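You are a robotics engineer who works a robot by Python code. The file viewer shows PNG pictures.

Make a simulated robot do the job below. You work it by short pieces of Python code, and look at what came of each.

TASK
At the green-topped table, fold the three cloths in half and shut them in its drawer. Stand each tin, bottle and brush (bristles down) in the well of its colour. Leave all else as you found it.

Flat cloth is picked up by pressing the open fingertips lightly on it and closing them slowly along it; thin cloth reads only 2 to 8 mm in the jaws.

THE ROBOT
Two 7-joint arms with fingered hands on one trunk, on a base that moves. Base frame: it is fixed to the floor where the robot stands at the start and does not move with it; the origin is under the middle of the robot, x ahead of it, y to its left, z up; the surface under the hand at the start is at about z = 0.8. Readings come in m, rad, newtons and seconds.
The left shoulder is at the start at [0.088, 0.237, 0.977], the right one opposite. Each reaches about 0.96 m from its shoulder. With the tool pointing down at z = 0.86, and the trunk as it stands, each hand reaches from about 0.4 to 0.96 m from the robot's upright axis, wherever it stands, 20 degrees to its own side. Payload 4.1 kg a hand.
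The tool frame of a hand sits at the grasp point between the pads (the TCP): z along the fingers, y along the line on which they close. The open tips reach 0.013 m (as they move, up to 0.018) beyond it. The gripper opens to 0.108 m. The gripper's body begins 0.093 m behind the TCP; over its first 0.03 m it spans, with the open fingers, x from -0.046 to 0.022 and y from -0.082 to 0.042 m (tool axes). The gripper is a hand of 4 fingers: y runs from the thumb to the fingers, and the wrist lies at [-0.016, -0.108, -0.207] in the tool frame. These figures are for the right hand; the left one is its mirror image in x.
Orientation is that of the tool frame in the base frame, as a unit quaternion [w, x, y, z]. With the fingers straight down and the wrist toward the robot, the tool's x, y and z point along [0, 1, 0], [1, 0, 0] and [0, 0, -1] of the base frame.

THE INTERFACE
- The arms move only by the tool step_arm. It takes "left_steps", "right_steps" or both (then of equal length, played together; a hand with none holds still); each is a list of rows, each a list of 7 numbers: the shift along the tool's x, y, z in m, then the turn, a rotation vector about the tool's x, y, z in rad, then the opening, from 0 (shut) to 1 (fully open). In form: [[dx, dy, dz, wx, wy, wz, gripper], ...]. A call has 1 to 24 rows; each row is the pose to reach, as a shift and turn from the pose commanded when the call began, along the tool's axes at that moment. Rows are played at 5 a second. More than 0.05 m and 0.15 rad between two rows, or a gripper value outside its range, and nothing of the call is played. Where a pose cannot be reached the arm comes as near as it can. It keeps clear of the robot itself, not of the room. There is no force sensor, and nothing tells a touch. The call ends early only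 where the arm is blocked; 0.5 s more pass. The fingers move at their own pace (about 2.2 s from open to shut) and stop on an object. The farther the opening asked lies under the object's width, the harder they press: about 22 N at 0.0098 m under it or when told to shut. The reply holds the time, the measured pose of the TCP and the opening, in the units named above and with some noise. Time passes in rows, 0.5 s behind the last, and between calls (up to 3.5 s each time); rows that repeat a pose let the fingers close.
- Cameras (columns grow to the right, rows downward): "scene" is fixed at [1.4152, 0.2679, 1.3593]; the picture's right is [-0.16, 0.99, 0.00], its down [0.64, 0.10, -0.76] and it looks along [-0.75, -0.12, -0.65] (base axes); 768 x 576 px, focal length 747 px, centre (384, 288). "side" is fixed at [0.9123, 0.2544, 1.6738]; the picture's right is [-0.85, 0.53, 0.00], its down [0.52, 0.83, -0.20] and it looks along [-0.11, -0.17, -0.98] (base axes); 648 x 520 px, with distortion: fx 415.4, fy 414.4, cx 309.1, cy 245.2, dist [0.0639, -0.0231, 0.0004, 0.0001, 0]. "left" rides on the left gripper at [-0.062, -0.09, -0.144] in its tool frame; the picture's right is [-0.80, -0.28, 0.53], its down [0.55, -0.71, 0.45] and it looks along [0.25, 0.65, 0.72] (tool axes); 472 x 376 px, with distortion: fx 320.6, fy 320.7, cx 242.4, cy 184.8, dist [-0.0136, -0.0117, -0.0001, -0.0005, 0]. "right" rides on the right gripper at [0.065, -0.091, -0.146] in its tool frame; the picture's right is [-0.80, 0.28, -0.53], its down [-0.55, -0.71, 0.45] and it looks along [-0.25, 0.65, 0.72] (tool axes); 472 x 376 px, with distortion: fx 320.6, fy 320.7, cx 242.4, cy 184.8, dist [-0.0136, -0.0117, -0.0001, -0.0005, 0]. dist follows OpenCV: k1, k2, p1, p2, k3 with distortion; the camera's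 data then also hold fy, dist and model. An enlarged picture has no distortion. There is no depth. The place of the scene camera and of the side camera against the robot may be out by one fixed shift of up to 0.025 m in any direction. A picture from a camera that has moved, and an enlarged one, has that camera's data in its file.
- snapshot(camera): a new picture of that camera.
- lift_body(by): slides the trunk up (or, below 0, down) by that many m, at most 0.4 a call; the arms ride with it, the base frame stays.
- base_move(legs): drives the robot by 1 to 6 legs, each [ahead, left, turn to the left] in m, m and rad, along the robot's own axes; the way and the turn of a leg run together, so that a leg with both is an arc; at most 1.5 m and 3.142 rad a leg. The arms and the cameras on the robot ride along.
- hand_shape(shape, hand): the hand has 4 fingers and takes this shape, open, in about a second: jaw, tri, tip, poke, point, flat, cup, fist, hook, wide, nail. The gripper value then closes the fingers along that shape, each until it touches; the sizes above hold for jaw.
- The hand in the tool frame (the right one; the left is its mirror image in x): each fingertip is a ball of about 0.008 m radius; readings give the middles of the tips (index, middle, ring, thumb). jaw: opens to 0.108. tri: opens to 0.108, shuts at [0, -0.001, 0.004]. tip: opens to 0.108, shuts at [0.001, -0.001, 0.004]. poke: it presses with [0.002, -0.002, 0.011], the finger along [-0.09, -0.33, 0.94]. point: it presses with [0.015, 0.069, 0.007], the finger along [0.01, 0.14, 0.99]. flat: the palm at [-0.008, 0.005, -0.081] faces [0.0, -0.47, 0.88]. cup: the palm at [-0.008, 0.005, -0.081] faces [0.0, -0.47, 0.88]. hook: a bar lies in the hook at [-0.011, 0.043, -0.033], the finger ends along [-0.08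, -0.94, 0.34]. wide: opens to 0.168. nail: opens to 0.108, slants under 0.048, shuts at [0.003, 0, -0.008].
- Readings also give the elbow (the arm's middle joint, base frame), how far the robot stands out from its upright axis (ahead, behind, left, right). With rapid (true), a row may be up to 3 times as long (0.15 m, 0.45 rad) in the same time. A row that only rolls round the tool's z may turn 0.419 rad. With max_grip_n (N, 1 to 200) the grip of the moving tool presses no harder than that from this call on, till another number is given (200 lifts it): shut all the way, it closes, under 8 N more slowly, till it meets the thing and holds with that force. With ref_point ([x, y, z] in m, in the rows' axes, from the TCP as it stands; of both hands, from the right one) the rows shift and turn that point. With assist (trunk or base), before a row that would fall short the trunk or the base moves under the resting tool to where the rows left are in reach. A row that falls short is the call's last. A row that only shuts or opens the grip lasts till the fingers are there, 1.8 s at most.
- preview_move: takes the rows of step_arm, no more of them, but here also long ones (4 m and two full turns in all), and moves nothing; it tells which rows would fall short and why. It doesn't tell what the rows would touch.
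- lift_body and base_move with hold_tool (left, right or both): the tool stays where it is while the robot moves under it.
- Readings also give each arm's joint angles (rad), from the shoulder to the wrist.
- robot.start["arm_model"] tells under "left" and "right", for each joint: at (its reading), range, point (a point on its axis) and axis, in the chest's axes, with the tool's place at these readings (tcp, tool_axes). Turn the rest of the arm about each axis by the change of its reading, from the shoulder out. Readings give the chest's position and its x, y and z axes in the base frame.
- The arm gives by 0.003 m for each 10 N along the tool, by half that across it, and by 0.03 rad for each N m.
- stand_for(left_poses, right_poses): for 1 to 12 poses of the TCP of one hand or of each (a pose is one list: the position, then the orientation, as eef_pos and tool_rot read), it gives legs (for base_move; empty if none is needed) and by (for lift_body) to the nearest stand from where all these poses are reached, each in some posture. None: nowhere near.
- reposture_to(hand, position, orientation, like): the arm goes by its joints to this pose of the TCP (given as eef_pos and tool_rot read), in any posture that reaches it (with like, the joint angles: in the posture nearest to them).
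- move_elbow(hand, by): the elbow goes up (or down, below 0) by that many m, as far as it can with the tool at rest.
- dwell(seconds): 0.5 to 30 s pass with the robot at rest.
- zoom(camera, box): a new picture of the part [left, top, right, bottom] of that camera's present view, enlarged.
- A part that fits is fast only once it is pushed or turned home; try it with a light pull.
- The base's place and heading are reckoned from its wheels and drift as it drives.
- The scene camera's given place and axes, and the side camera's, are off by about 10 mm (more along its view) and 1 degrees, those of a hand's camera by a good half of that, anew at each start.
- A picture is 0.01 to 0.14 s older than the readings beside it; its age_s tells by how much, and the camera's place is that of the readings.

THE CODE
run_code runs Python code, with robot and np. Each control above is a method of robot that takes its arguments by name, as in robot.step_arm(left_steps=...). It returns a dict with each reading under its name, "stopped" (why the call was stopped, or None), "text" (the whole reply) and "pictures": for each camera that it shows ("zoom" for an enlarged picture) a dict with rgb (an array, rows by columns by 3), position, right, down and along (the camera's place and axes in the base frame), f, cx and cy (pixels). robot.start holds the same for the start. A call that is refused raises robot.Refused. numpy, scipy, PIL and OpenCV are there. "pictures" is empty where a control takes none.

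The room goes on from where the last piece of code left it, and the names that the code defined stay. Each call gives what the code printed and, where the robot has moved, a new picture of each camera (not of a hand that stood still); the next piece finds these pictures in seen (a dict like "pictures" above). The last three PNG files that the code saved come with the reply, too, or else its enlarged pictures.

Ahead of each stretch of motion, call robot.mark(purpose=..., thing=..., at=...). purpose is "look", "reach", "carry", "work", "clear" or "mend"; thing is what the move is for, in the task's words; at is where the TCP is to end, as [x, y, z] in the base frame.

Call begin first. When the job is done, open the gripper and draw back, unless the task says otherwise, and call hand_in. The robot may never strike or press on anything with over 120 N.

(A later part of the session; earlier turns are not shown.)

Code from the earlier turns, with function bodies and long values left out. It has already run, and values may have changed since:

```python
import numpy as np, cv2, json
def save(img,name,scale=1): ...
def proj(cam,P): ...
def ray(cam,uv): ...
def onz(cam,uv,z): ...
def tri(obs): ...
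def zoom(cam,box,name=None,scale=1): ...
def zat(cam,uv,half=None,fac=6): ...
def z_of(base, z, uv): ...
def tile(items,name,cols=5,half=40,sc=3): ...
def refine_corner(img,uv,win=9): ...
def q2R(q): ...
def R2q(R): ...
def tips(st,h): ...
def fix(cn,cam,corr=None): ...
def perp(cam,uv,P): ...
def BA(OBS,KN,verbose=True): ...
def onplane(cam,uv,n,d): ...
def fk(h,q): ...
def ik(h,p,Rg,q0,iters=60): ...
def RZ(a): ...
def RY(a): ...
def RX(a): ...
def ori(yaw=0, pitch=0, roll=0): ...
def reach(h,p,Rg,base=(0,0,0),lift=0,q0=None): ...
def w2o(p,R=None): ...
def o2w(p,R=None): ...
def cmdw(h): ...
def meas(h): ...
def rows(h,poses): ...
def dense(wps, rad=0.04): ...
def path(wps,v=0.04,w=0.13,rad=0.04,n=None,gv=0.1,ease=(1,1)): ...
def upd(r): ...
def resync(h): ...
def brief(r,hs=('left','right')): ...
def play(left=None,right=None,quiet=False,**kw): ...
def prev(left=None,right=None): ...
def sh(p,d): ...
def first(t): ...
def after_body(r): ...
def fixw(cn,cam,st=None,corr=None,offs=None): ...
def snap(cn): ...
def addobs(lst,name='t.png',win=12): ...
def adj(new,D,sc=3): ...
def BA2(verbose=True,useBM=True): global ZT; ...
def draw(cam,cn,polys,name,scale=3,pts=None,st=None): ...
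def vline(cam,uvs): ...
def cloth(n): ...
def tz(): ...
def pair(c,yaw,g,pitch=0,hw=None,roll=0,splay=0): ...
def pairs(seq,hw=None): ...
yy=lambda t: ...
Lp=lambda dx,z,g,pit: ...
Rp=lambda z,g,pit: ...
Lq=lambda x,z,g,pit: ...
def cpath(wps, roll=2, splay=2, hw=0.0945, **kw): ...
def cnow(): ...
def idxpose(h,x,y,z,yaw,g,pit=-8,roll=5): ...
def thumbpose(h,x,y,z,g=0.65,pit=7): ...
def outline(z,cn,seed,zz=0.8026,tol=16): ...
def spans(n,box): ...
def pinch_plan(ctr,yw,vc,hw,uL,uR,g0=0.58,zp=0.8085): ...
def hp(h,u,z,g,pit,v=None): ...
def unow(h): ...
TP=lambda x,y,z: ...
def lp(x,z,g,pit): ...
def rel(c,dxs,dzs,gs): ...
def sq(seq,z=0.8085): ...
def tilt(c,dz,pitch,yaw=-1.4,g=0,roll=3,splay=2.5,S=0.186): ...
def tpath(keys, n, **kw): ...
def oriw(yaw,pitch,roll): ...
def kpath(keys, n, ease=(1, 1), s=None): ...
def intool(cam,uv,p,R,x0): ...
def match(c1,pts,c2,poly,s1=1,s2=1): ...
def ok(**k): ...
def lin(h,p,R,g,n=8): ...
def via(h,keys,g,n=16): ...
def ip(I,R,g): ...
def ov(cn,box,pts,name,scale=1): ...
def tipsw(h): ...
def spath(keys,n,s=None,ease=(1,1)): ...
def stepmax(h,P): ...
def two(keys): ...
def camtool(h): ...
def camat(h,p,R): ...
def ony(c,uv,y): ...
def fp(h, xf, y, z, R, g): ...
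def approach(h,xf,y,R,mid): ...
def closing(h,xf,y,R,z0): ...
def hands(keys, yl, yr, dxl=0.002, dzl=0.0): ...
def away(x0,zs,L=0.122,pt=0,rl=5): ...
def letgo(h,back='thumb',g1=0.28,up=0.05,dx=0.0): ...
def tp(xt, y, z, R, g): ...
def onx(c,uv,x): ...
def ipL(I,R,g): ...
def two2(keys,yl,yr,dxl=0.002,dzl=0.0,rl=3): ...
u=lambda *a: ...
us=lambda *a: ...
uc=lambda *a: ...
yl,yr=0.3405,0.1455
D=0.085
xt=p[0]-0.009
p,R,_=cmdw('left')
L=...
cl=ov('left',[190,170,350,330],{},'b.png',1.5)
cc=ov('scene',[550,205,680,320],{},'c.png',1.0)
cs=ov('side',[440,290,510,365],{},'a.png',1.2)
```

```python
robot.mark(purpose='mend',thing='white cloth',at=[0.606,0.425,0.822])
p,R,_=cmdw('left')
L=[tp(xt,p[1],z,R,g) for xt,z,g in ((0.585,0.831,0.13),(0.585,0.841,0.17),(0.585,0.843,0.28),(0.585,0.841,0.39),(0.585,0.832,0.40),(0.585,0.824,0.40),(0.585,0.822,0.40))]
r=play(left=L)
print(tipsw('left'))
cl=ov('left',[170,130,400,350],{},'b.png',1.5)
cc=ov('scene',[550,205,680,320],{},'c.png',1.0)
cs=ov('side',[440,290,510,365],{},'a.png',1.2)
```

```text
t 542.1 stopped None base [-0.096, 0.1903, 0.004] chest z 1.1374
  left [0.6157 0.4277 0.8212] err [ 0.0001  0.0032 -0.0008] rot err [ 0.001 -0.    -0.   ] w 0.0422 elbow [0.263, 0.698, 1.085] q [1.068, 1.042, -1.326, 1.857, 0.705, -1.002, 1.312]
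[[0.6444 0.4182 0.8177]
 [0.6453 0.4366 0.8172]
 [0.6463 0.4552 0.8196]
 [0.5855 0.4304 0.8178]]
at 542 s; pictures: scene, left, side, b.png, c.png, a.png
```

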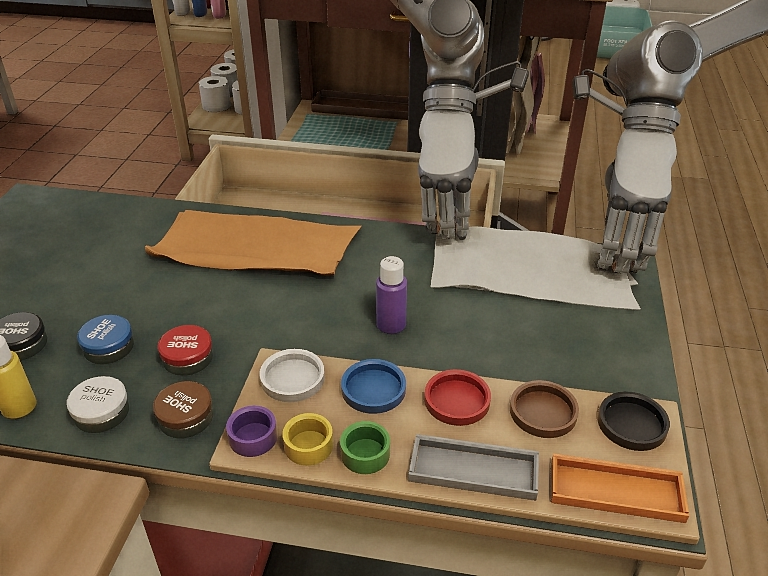

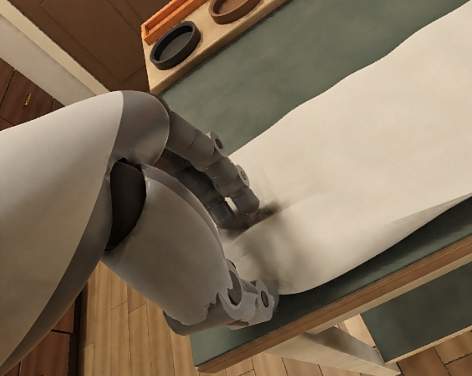

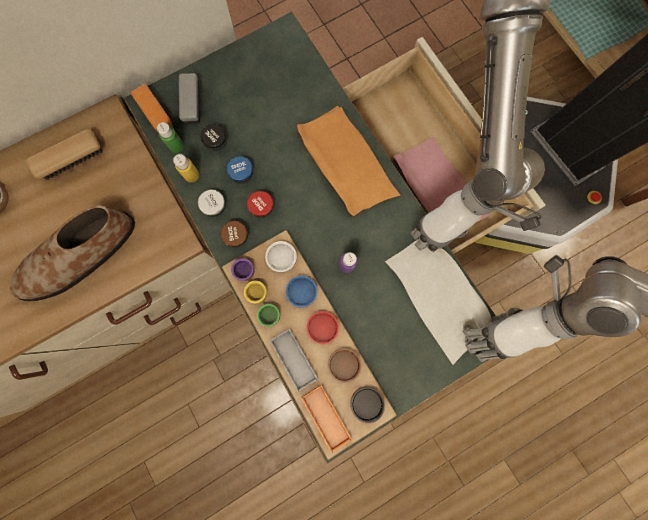

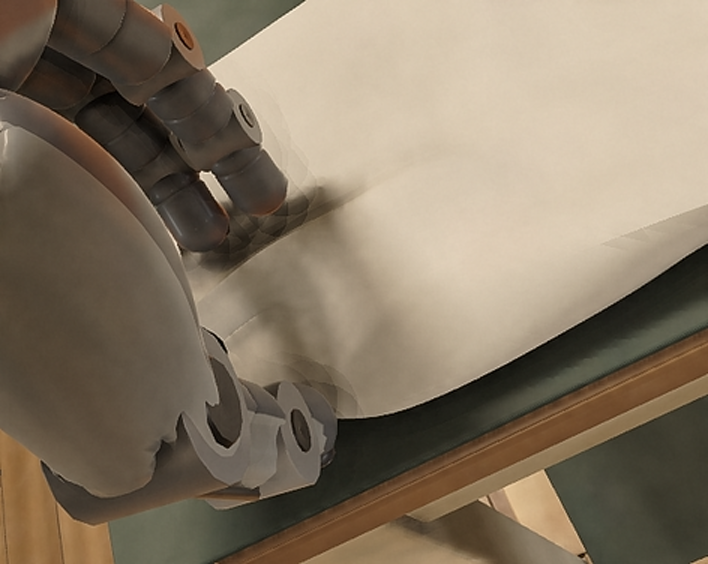

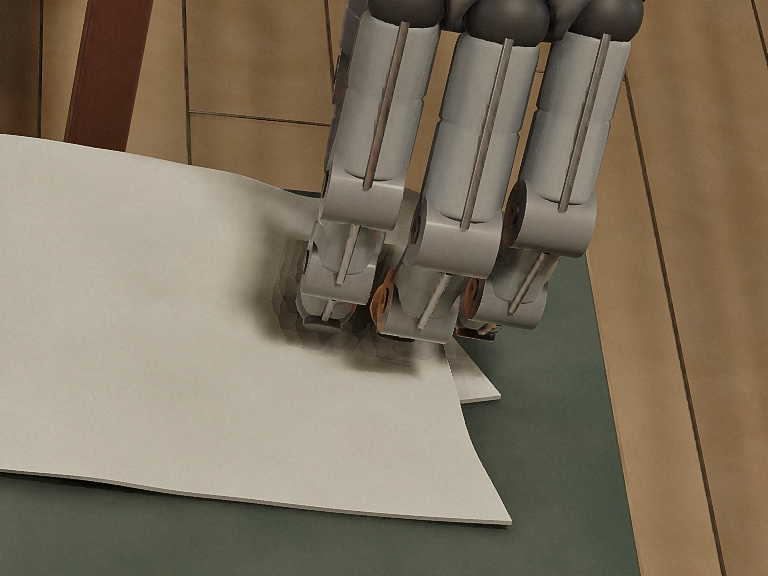

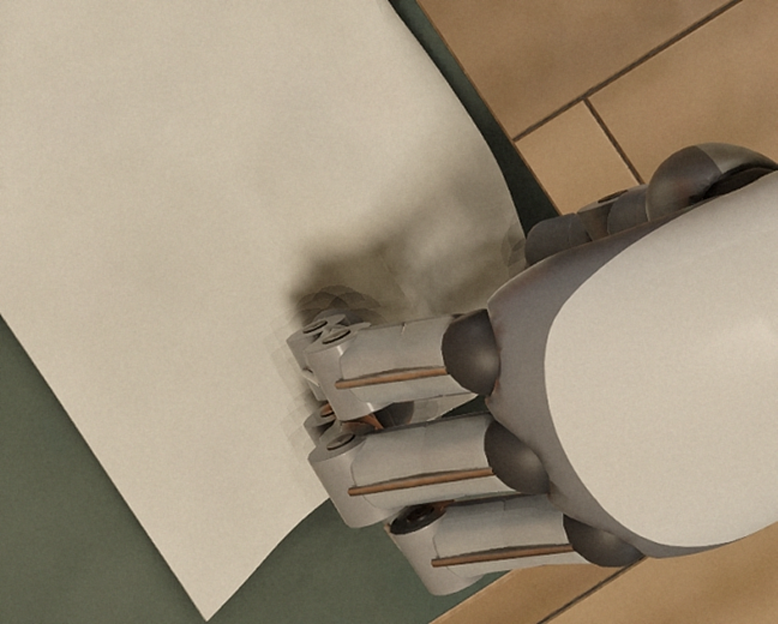

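```python
robot.mark(purpose='mend',thing='white cloth',at=[0.598,0.425,0.821])
p,R,_=cmdw('left')
L=[tp(0.585+0.004*(1-g/0.4),p[1],0.8215,R,g) for g in (0.34,0.28,0.22,0.16,0.10,0.05,0.01,0,0)]
r=play(left=L)
print(tipsw('left'))
cl=ov('left',[170,130,400,350],{},'b.png',1.5)
cc=ov('scene',[550,205,680,320],{},'c.png',1.0)
cs=ov('side',[440,290,510,365],{},'a.png',1.2)
```

```text
t 544.7 stopped None base [-0.096, 0.1903, 0.004] chest z 1.1374
  left [0.598  0.4273 0.8216] err [-0.      0.0028  0.0001] rot err [ 0.003 -0.002 -0.   ] w 0.0 elbow [0.255, 0.706, 1.085] q [1.047, 1.068, -1.319, 1.92, 0.677, -1.025, 1.344]
[[0.6007 0.4185 0.818 ]
 [0.6022 0.4358 0.8149]
 [0.5994 0.4552 0.8191]
 [0.5863 0.427  0.8177]]
at 545 s; pictures: scene, left, side, b.png, c.png, a.png
```

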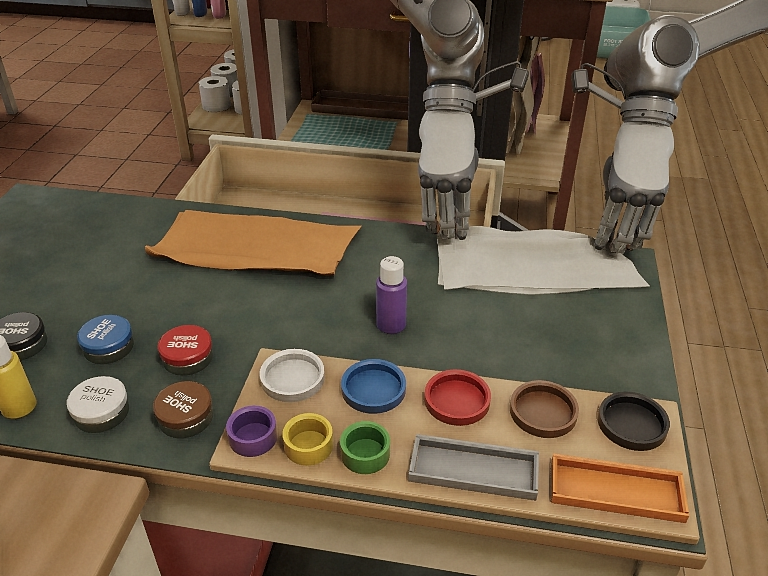

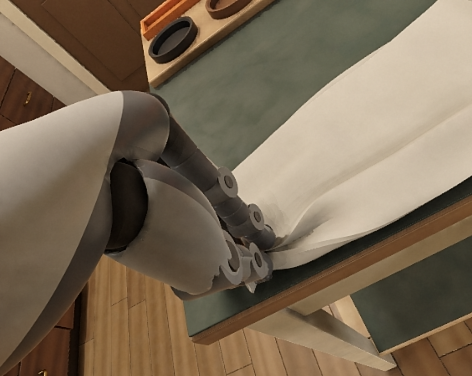

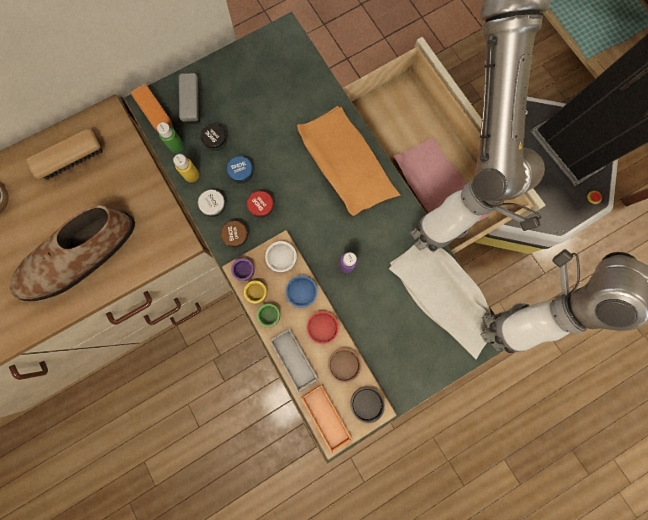

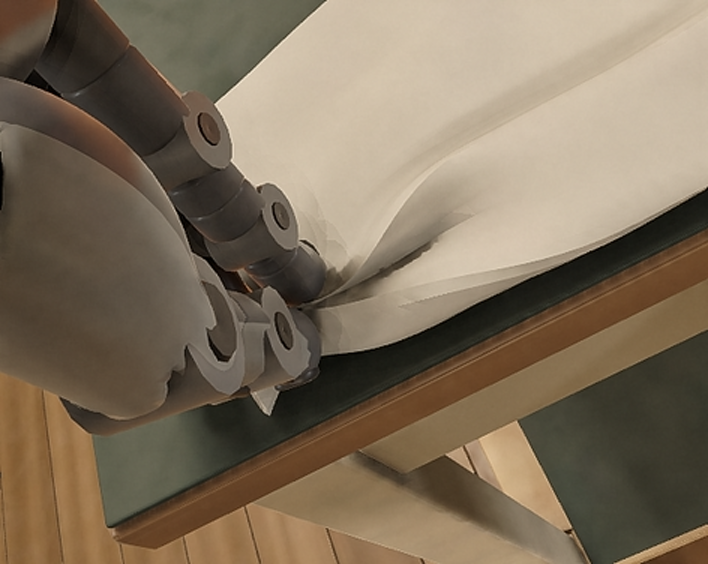

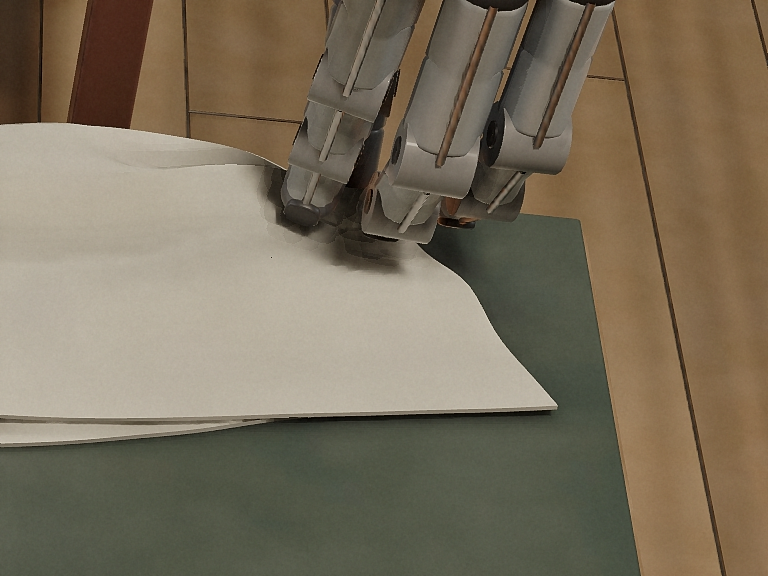

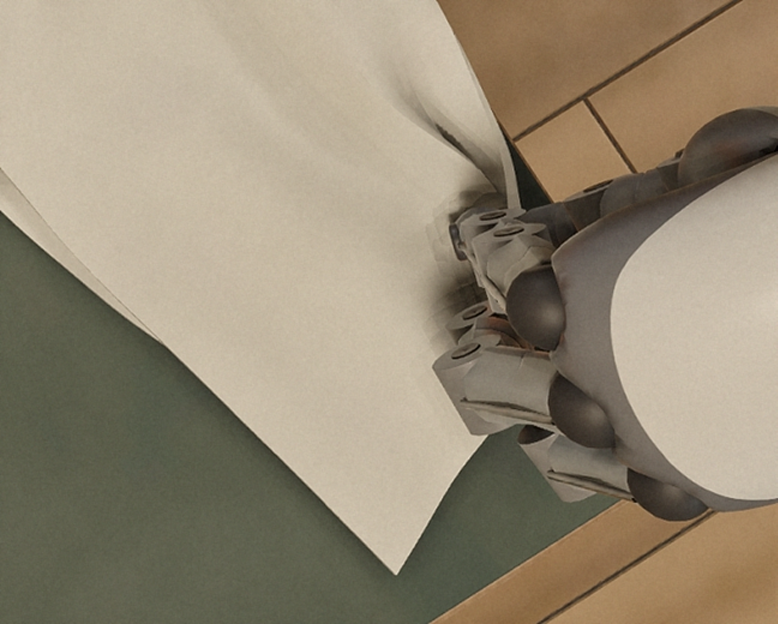

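```python
robot.mark(purpose='carry',thing='white cloth',at=[0.365,-0.04,0.84])
def hands2(keys,yl,yr,dxl=0.002):
    # keys: x,z,dy,pitch,roll,dxL,dzL
    KL=[cmdw('left')];KR=[cmdw('right')]
    for x,z,dy,pt,rl,dxL,dzL in keys:
        KL.append(((x+dxl+dxL,yl+dy,z+dzL),oriw(-1,pt,-rl),0));KR.append(((x-dxl,yr+dy,z),oriw(-1,pt,rl),0))
    return KL,KR
yl=0.3395
keys=[(0.608,0.86,D,0,3,-0.005,-0.004),(0.615,0.915,D,0,4,0,-0.014),(0.59,0.95,D-0.03,0,5,0,-0.02)]
KL,KR=hands2(keys,yl,yr)
s=[0,0.04,0.095,0.15]
P=dict(left=spath(KL,9,s=s),right=spath(KR,9,s=s))
print(ok(**P))
if ok(**P)=='OK':
    r=play(**P)
    cl=ov('left',[170,100,472,376],{},'b.png',1.3)
    cs=ov('side',[400,200,560,360],{},'c.png',1.5)
    cc=ov('scene',[390,100,670,280],{},'a.png',1.3)
```

```text
OK
t 547.3 stopped None base [-0.096, 0.1903, 0.004] chest z 1.1388
  left [0.592  0.3976 0.9294] err [-0.      0.0031 -0.0006] rot err [ 0.001 -0.005  0.001] w 0.0 elbow [0.264, 0.705, 1.141] q [1.206, 1.115, -1.244, 2.035, 0.876, -1.155, 1.34]
  right [0.5881 0.2016 0.9501] err [0.0001 0.0011 0.0001] rot err [-0.005 -0.002 -0.002] w 0.0 elbow [0.355, -0.1, 1.307] q [1.908, 0.654, -1.827, 1.529, -1.808, 0.92, -1.649]
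at 548 s; pictures: scene, right, left, side, b.png, c.png, a.png
```

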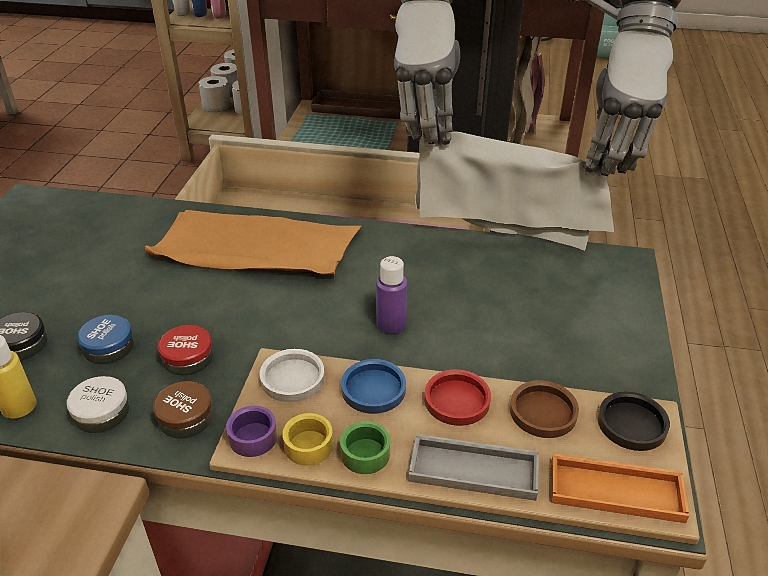

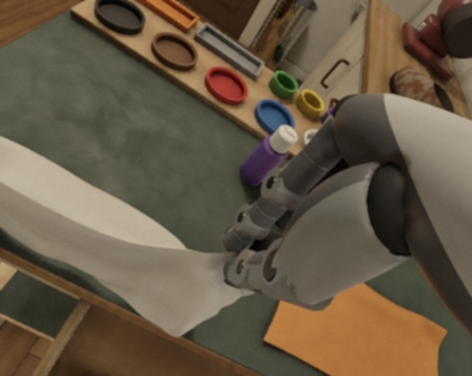

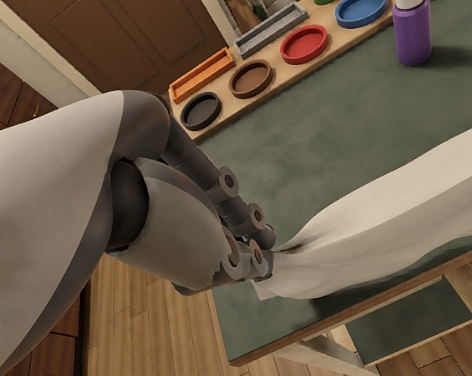

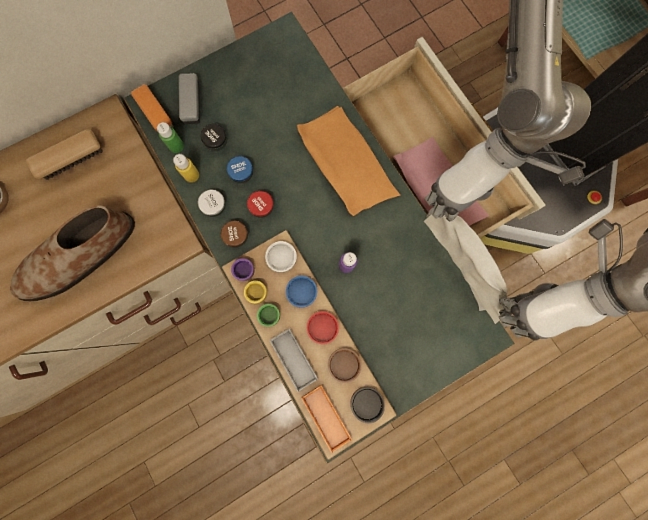

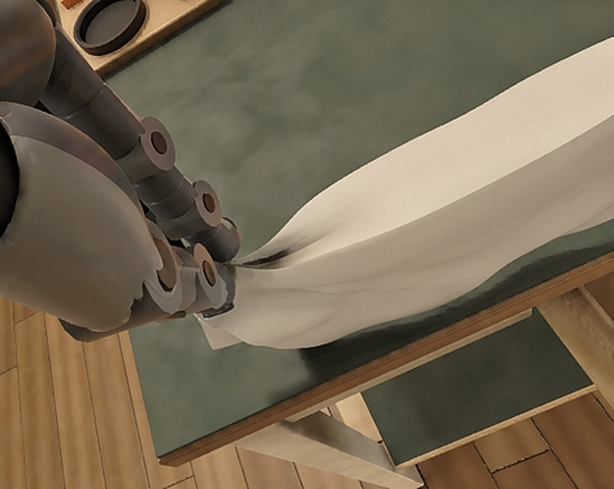

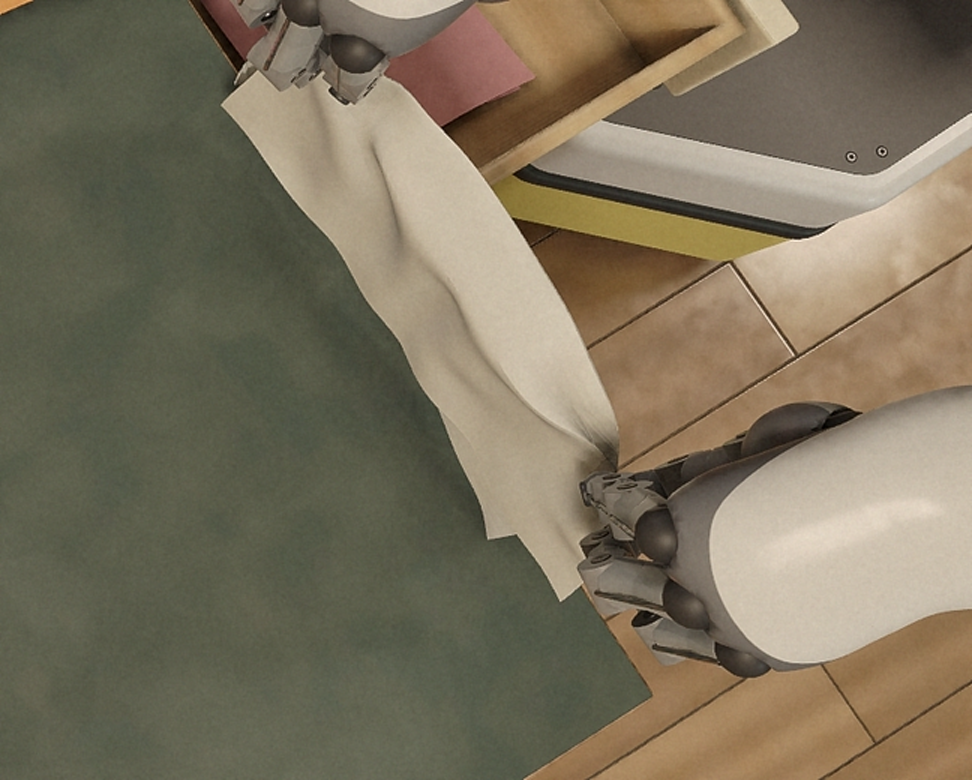

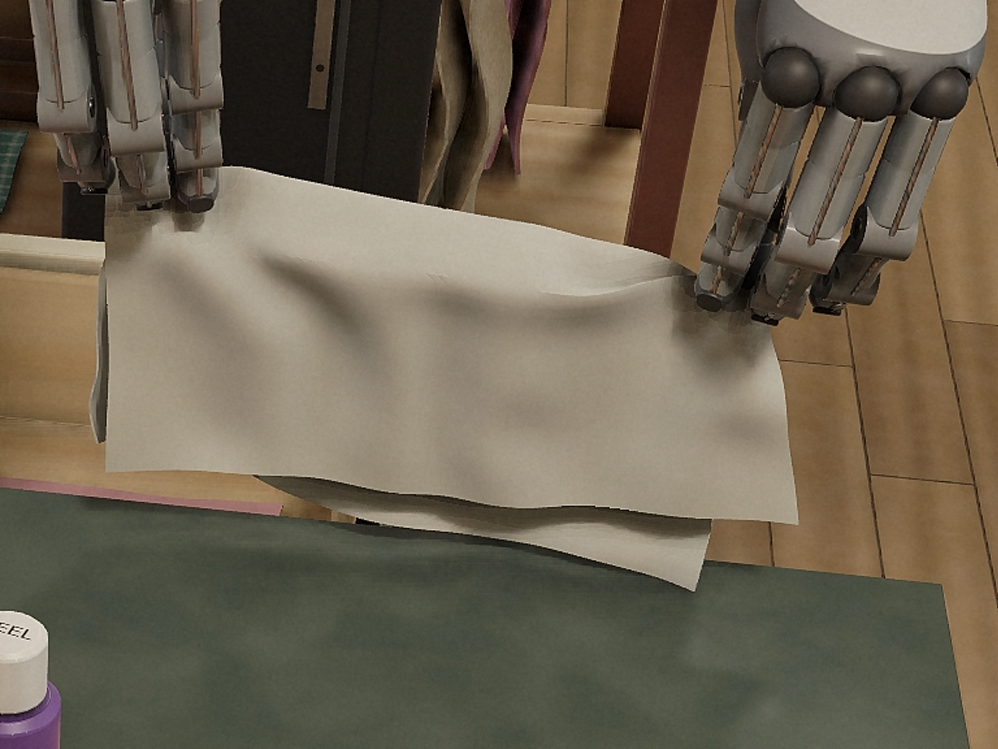

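```python
print('R far',tri([(cs,us(221,103)),(cc,uc(107,470))]))
print('L far',tri([(cs,us(560,601)),(cc,uc(798,524))]))
print('L near',tri([(cs,us(487,539)),(cc,uc(696,590))]))
print('R near',tri([(cs,us(235,85)),(cc,uc(98,442))]))
print(tipsw('left'),tipsw('right'))
c1=ov('left',[200,220,330,330],{},'b.png',1.5)
c2=ov('right',[100,200,300,350],{},'c.png',1.5)
```

```text
R far (array([0.5914, 0.184 , 0.8295]), [0.0004940218911014407, 0.0004940218911013794])
L far (array([0.5974, 0.432 , 0.8362]), [8.55553272433069e-05, 8.555532724334625e-05])
L near (array([0.5958, 0.4019, 0.8025]), [0.000426049275454418, 0.00042604927545450194])
R near (array([0.5844, 0.1803, 0.8368]), [0.0002912202232438232, 0.00029122022324382275])
[[0.5934 0.3873 0.9258]
 [0.5955 0.4063 0.9229]
 [0.5933 0.4254 0.9259]
 [0.5812 0.3975 0.9248]] [[0.5888 0.21   0.9464]
 [0.5894 0.1927 0.944 ]
 [0.5885 0.1752 0.9471]
 [0.5739 0.2019 0.9461]]
at 548 s; pictures: b.png, c.png
```

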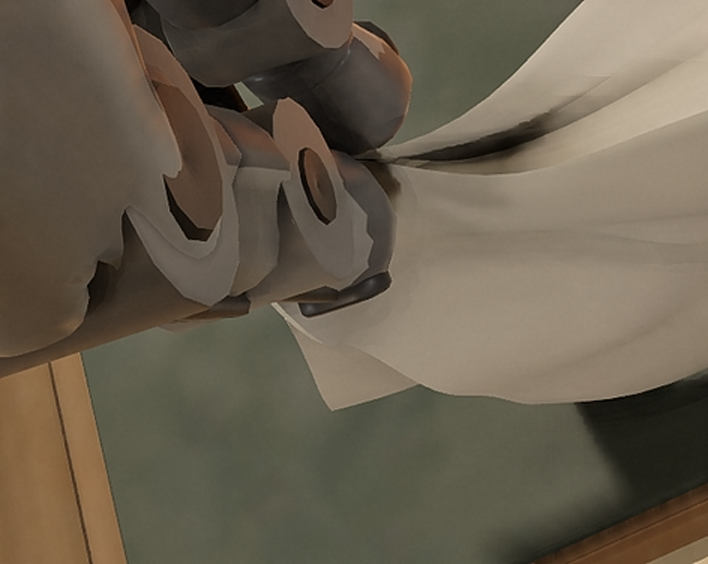

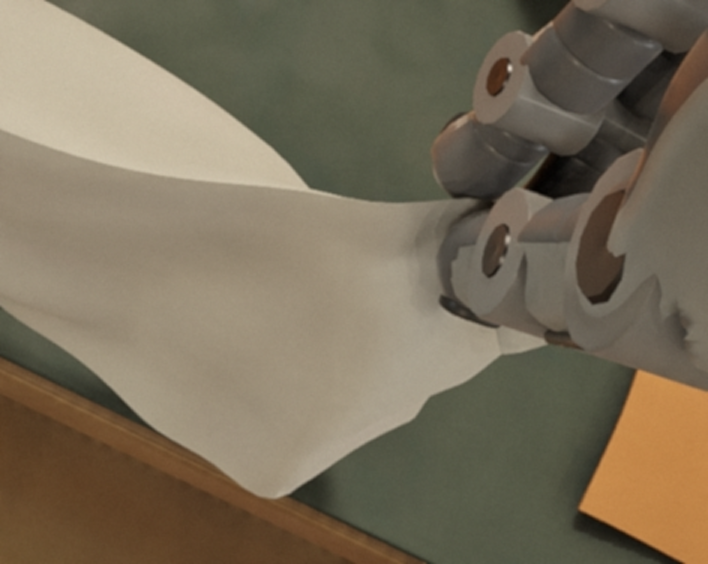

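```python
robot.mark(purpose='mend',thing='white cloth',at=[0.635,0.325,0.821])
keys=[(0.66,0.955,D-0.005,2,4,0,-0.004),(0.775,0.946,D,5,4,0,0)]
KL,KR=hands2(keys,yl,yr)
P1=dict(left=spath(KL,9,s=[0,0.08,0.195]),right=spath(KR,9,s=[0,0.08,0.195]))
keys2=[(0.775,0.946,D,5,4,0,0),(0.718,0.917,D,3,4,0,0),(0.69,0.895,D,2,3,0,0),(0.657,0.86,D,1,3,0,0),(0.634,0.821,D,0,3,0,0)]
KL,KR=hands2(keys2,yl,yr)
s=[0,0.064,0.10,0.148,0.193]
P2=dict(left=spath(KL[1:],11,s=s),right=spath(KR[1:],11,s=s))
P={h:P1[h]+[P1[h][-1]]+P2[h] for h in P1}
print(ok(**P),stepmax('left',P['left']))
if ok(**P)=='OK':
    r=play(**P)
    cs=ov('side',[375,225,525,375],{},'a.png',1.5)
    cl=ov('left',[170,130,400,350],{},'b.png',1.5)
    cc=ov('scene',[400,185,680,330],{},'c.png',1.3)
    print(tipsw('left'))
```

```text
OK (np.float64(0.027), 0.015)
t 552.9 stopped None base [-0.096, 0.1903, 0.004] chest z 1.1379
  left [0.6358 0.4271 0.8221] err [-0.0002  0.0026  0.0011] rot err [-0.    -0.005 -0.   ] w 0.0 elbow [0.272, 0.688, 1.083] q [1.08, 1.007, -1.316, 1.784, 0.73, -0.983, 1.272]
  right [0.6318 0.2317 0.8209] err [-0.0002  0.0012 -0.0001] rot err [-0.006 -0.001 -0.003] w 0.0 elbow [0.385, -0.034, 1.212] q [1.721, 0.414, -1.894, 1.22, -1.899, 0.82, -1.656]
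[[0.6368 0.417  0.8184]
 [0.6393 0.436  0.8159]
 [0.6372 0.455  0.8195]
 [0.625  0.4272 0.8175]]
at 553 s; pictures: scene, right, left, side, a.png, b.png, c.png
```

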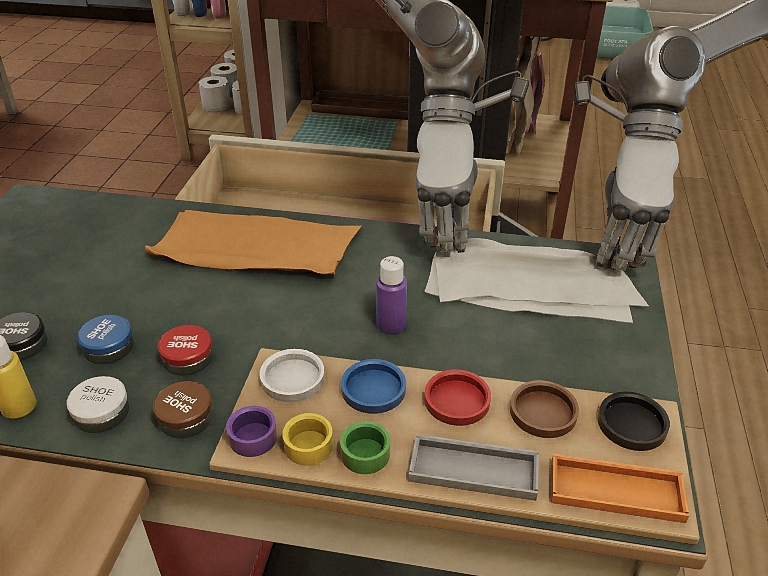

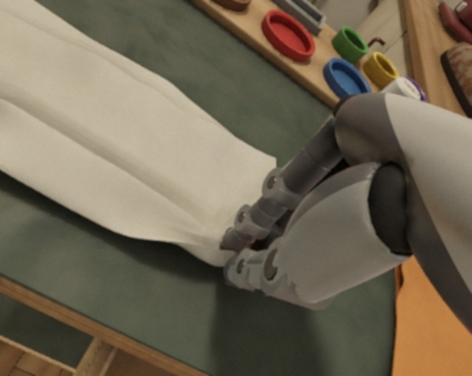

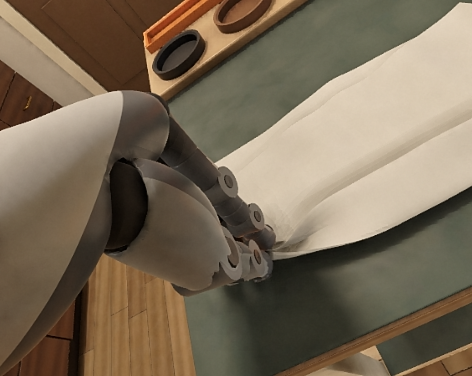

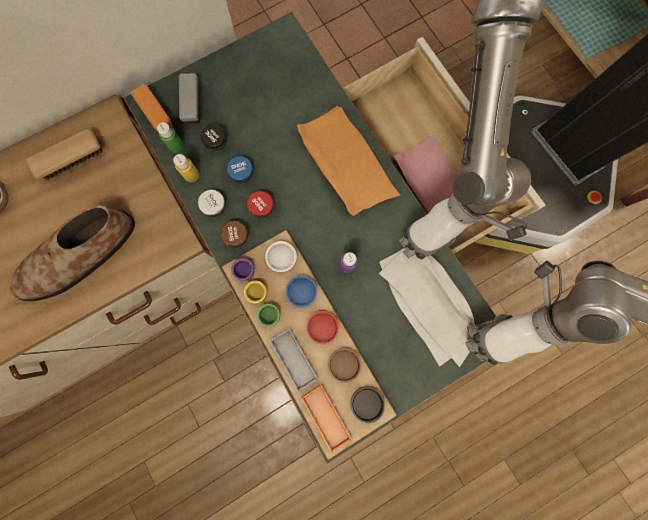

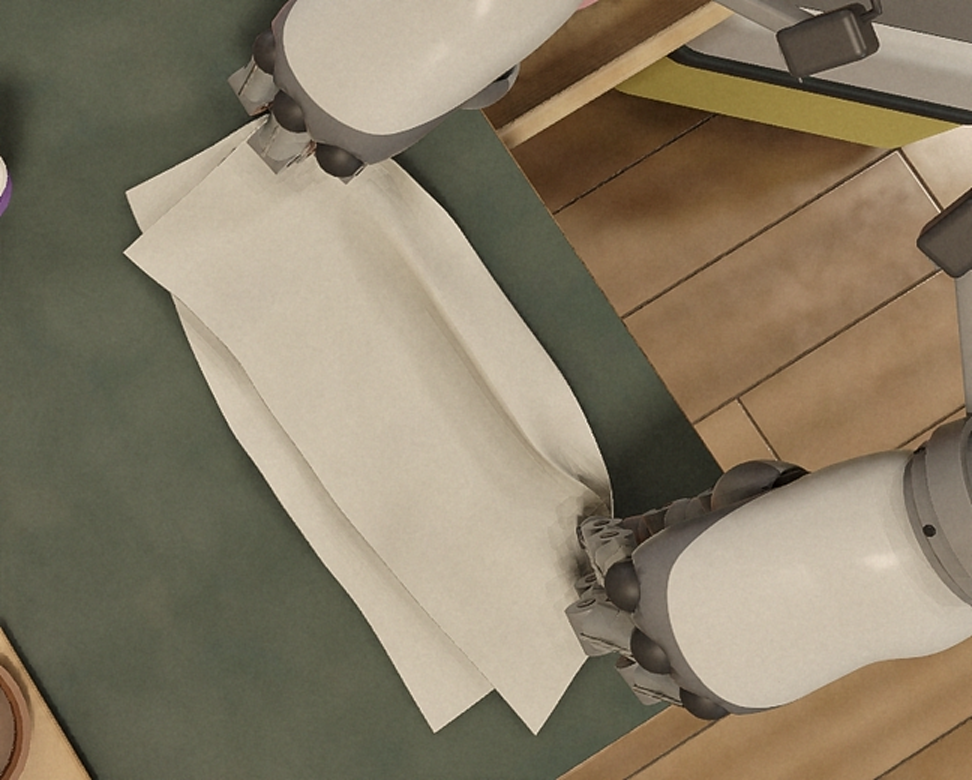

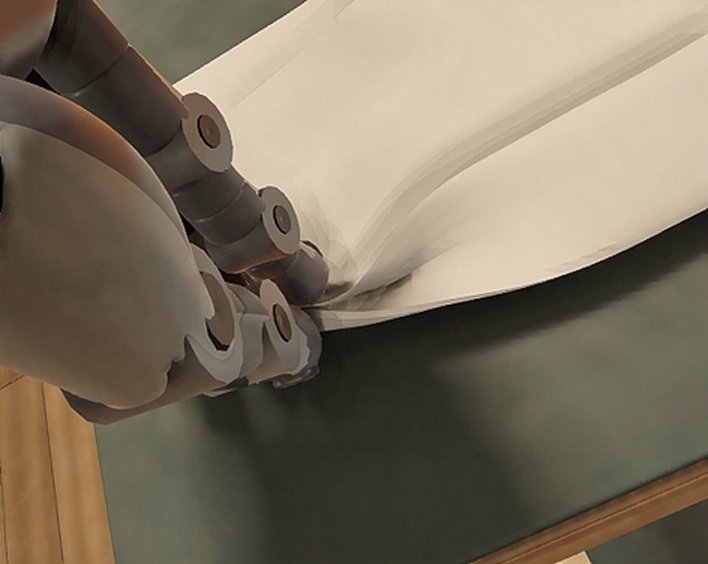

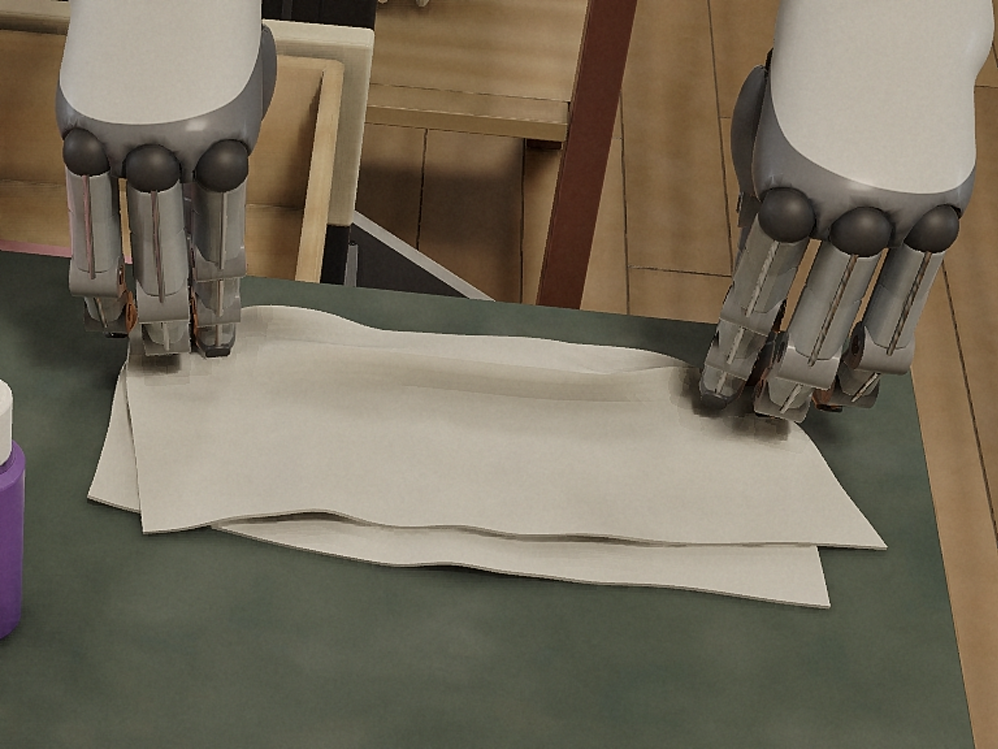

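```python
robot.mark(purpose='mend',thing='white cloth',at=[0.645,0.425,0.834])
def tb(x,y,z,R,g):
    # pose with the thumb ball centre at x,z
    return (np.array([x,y,z])-R@np.array([0,-(0.009+0.052*g),0.003]),R,g)
yL=cmdw('left')[0][1]
L=[tb(x,yL,z,oriw(-1,pt,-3),g) for x,z,pt,g in ((0.626,0.818,2,0.06),(0.625,0.819,5,0.14),(0.624,0.821,8,0.22),(0.623,0.824,11,0.27),(0.623,0.827,12,0.27))]
r=play(left=L)
print(tipsw('left'))
cl=ov('left',[170,130,400,350],{},'b.png',1.5)
cc=ov('scene',[550,215,680,330],{},'c.png',1.3)
cs=ov('side',[425,290,505,375],{},'a.png',1.5)
```

```text
t 554.4 stopped None base [-0.096, 0.1903, 0.004] chest z 1.1378
  left [0.6453 0.4268 0.8344] err [ 0.0003  0.0025 -0.0004] rot err [ 0.001 -0.001  0.002] w 0.0266 elbow [0.254, 0.699, 1.058] q [0.977, 1.018, -1.264, 1.831, 0.41, -0.948, 1.405]
[[0.6678 0.417  0.8345]
 [0.6677 0.4362 0.8348]
 [0.6668 0.4544 0.8385]
 [0.6237 0.428  0.8268]]
at 554 s; pictures: scene, left, side, b.png, c.png, a.png
```

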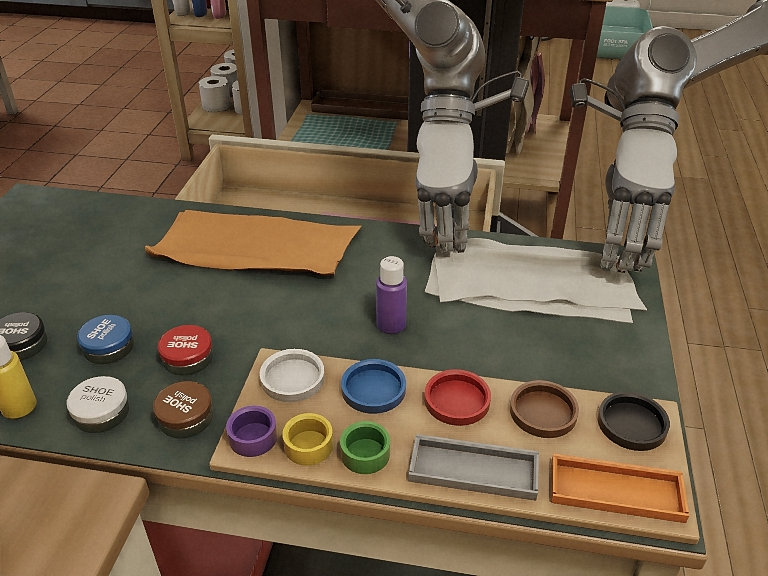

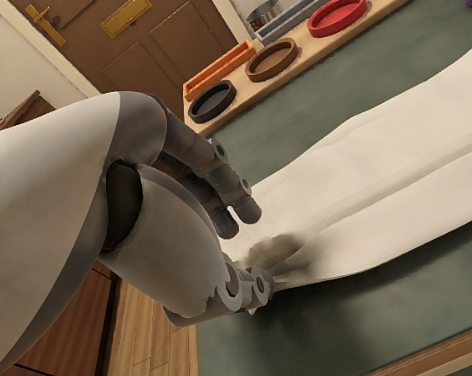

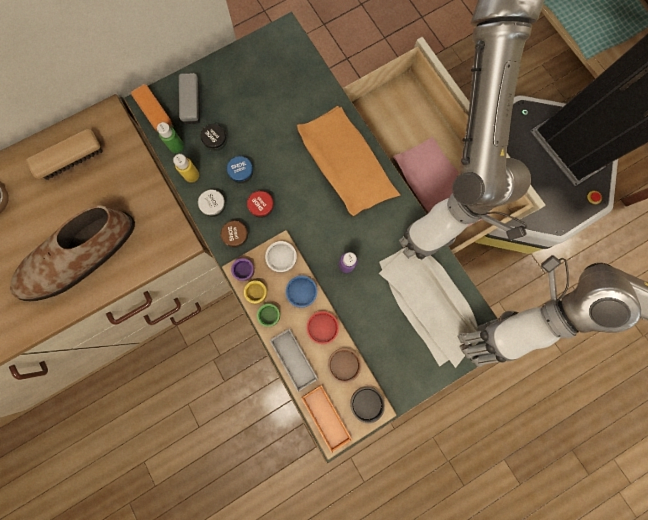

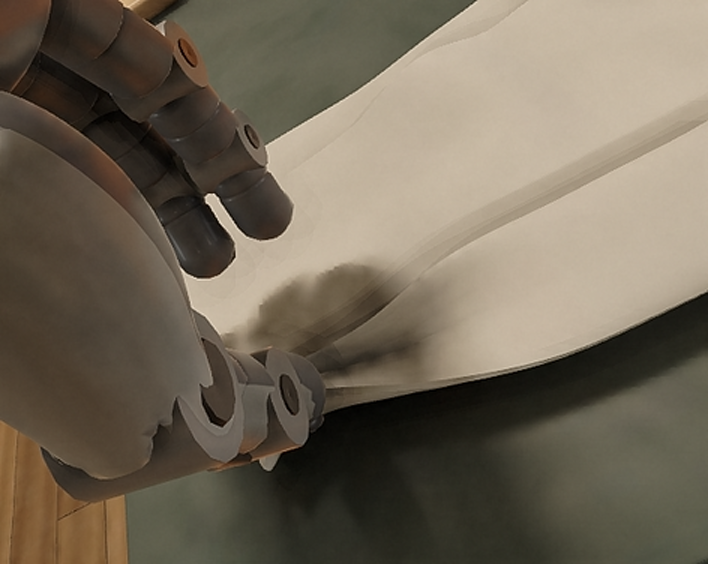

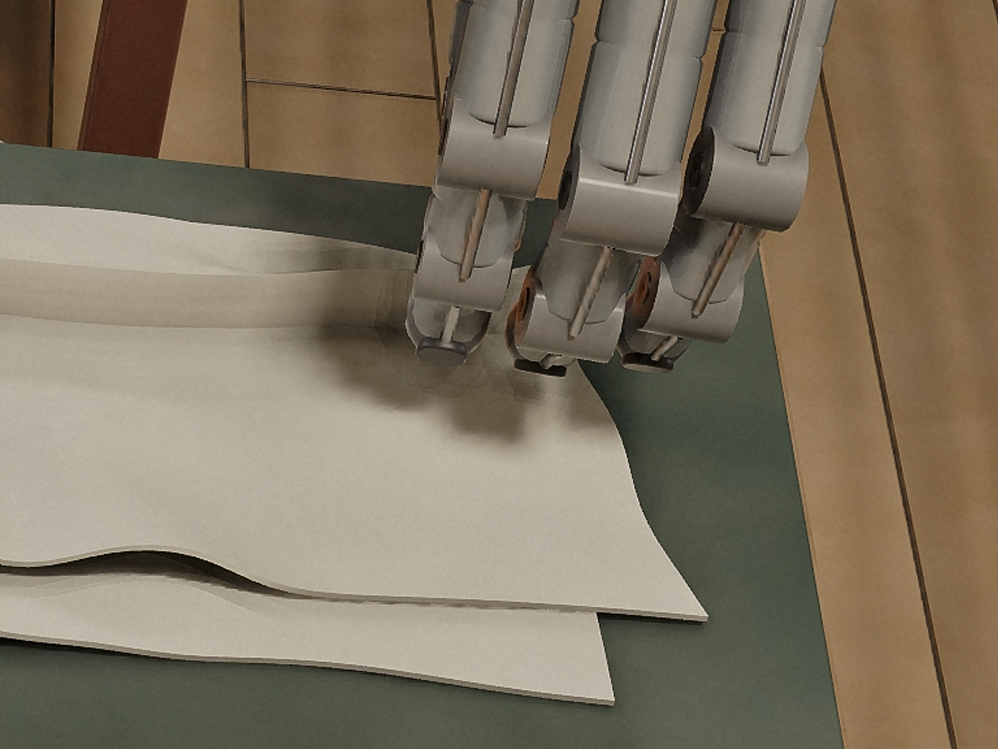

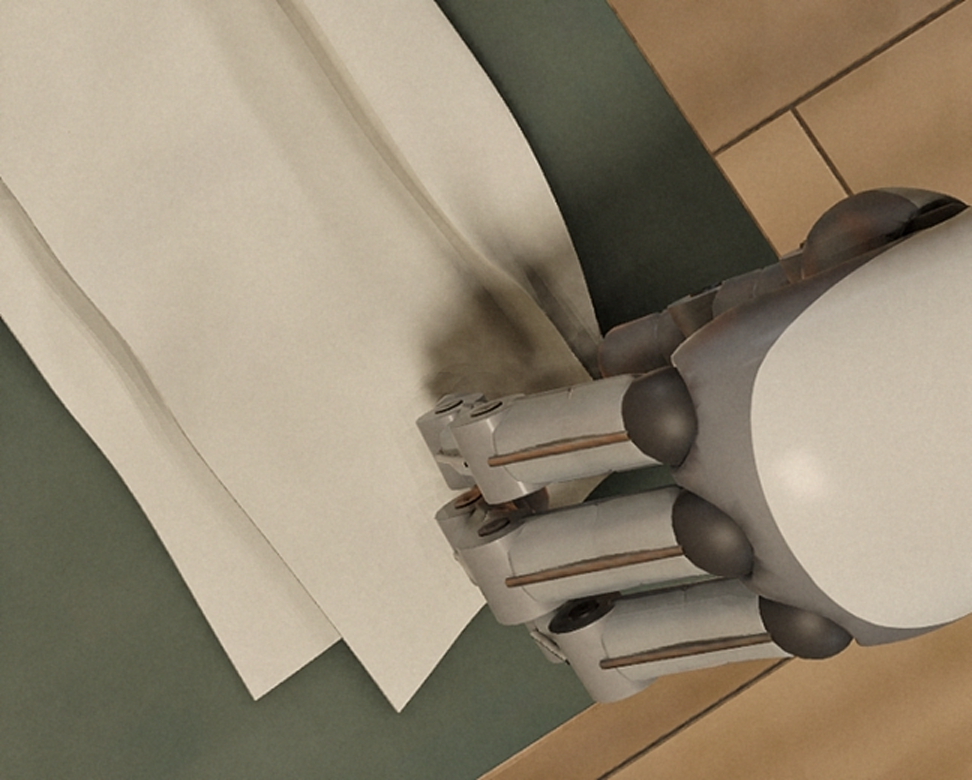

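```python
print('topL',tri([(cs,us(400,712)),(cc,uc(707,619))]))
print('underL',tri([(cs,us(256,699)),(cc,uc(614,703))]))
print('crease'); match(cl,[(330,408),(370,400),(450,382),(550,360),(650,318)],cs,[(400,-50),(440,0),(490,80),(530,140),(565,220),(590,290),(605,345)],1.5,1.5)
print('crest'); match(cl,[(315,355),(350,332),(390,302),(430,268),(520,220),(650,155)],cs,[(240,-70),(290,0),(340,80),(400,165),(470,250),(520,295),(595,378)],1.5,1.5)
print('crest2'); match(cc,[(415,267),(330,272),(240,277),(120,268),(10,260)],cs,[(240,-70),(290,0),(340,80),(400,165),(470,250),(520,295),(595,378)],1.3,1.5)
print('crease2'); match(cc,[(415,253),(330,238),(200,222),(100,210),(10,205)],cs,[(400,-50),(440,0),(490,80),(530,140),(565,220),(590,290),(605,345)],1.3,1.5)
for q in ((0,320),(110,465),(180,570)): print('under hem',onz(cs,us(*q),0.802))
c2=ov('left',[215,225,335,325],{},'b.png',1.5)
c1=ov('side',[455,305,495,350],{},'a.png',1.2)
```

```text
topL (array([0.7053, 0.4682, 0.802 ]), [0.00010968097989876854, 0.00010968097989875134])
underL (array([0.7308, 0.4493, 0.8015]), [4.82923394176904e-05, 4.829233941782445e-05])
crease
(330, 408) [0.6223 0.4233 0.8151] 0.0002
(370, 400) [0.619  0.414  0.8156] 0.0001
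(450, 382) [0.614  0.3966 0.8155] 0.0002
(550, 360) [0.6095 0.3772 0.8131] 0.0
(650, 318) [0.6084 0.3567 0.8118] 0.0003
crest
(315, 355) [0.6322 0.421  0.8208] 0.0002
(350, 332) [0.6334 0.4119 0.8204] 0.0004
(390, 302) [0.6354 0.4007 0.8201] 0.0
(430, 268) [0.6381 0.3893 0.8203] 0.0002
(520, 220) [0.6394 0.3671 0.818 ] 0.0002
(650, 155) [0.6388 0.337  0.8164] 0.0002
crest2
(415, 267) [0.6333 0.4176 0.8227] 0.0001
(330, 272) [0.6355 0.4017 0.8214] 0.0002
(240, 277) [0.6386 0.3847 0.8205] 0.0004
(120, 268) [0.6405 0.3621 0.8214] 0.0
(10, 260) [0.6404 0.3416 0.8209] 0.0004
crease2
(415, 253) [0.622  0.4192 0.8181] 0.0001
(330, 238) [0.616  0.4039 0.8156] 0.0
(200, 222) [0.6091 0.3799 0.8118] 0.0003
(100, 210) [0.6087 0.3601 0.8122] 0.0004
(10, 205) [0.6073 0.343  0.8104] 0.0001
under hem [[0.7319 0.3505 0.802 ]]
under hem [[0.7292 0.3901 0.802 ]]
under hem [[0.7291 0.4173 0.802 ]]
at 554 s; pictures: b.png, a.png
```

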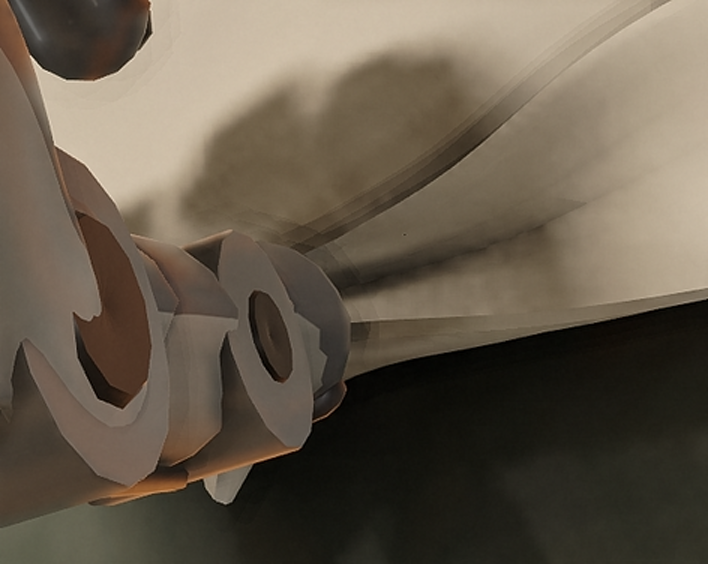

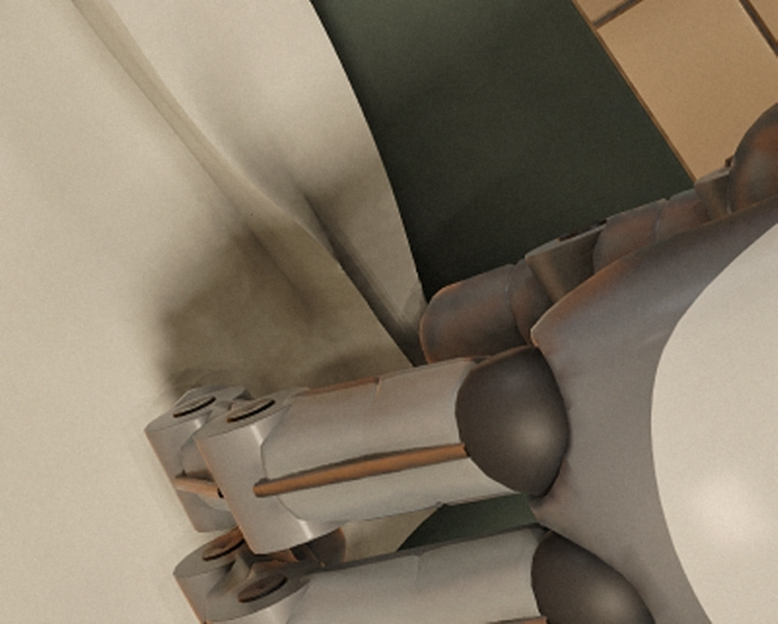

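```python
robot.mark(purpose='mend',thing='white cloth',at=[0.62,0.413,0.815])
def fb(x,y,z,R,g):
    # pose with the finger ball centres at x,z
    return (np.array([x,y,z])-R@np.array([0,0.008+0.054*g,0.004]),R,g)
L=[fb(x,y,z,oriw(-1,pt,-4),g) for x,y,z,pt,g in ((0.655,0.421,0.840,8,0.23),(0.636,0.415,0.840,4,0.16),(0.623,0.412,0.836,2,0.12),(0.623,0.412,0.829,2,0.12),(0.629,0.412,0.822,2,0.15),(0.635,0.412,0.816,2,0.20),(0.637,0.412,0.8125,2,0.22))]
print(ok(left=L))
r=play(left=L)
print(tipsw('left'))
cl=ov('left',[170,130,400,350],{},'b.png',1.5)
cc=ov('scene',[550,215,680,330],{},'c.png',1.3)
cs=ov('side',[425,290,505,375],{},'a.png',1.5)
```

```text
OK
t 556.3 stopped None base [-0.096, 0.1903, 0.004] chest z 1.1381
  left [0.6172 0.4154 0.816 ] err [0.0002 0.0028 0.0002] rot err [ 0.002 -0.002 -0.003] w 0.0256 elbow [0.263, 0.695, 1.073] q [1.035, 1.019, -1.311, 1.857, 0.634, -0.99, 1.347]
[[0.6372 0.406  0.8135]
 [0.6389 0.4246 0.8122]
 [0.638  0.4425 0.8148]
 [0.5974 0.4167 0.8118]]
at 556 s; pictures: scene, left, side, b.png, c.png, a.png
```

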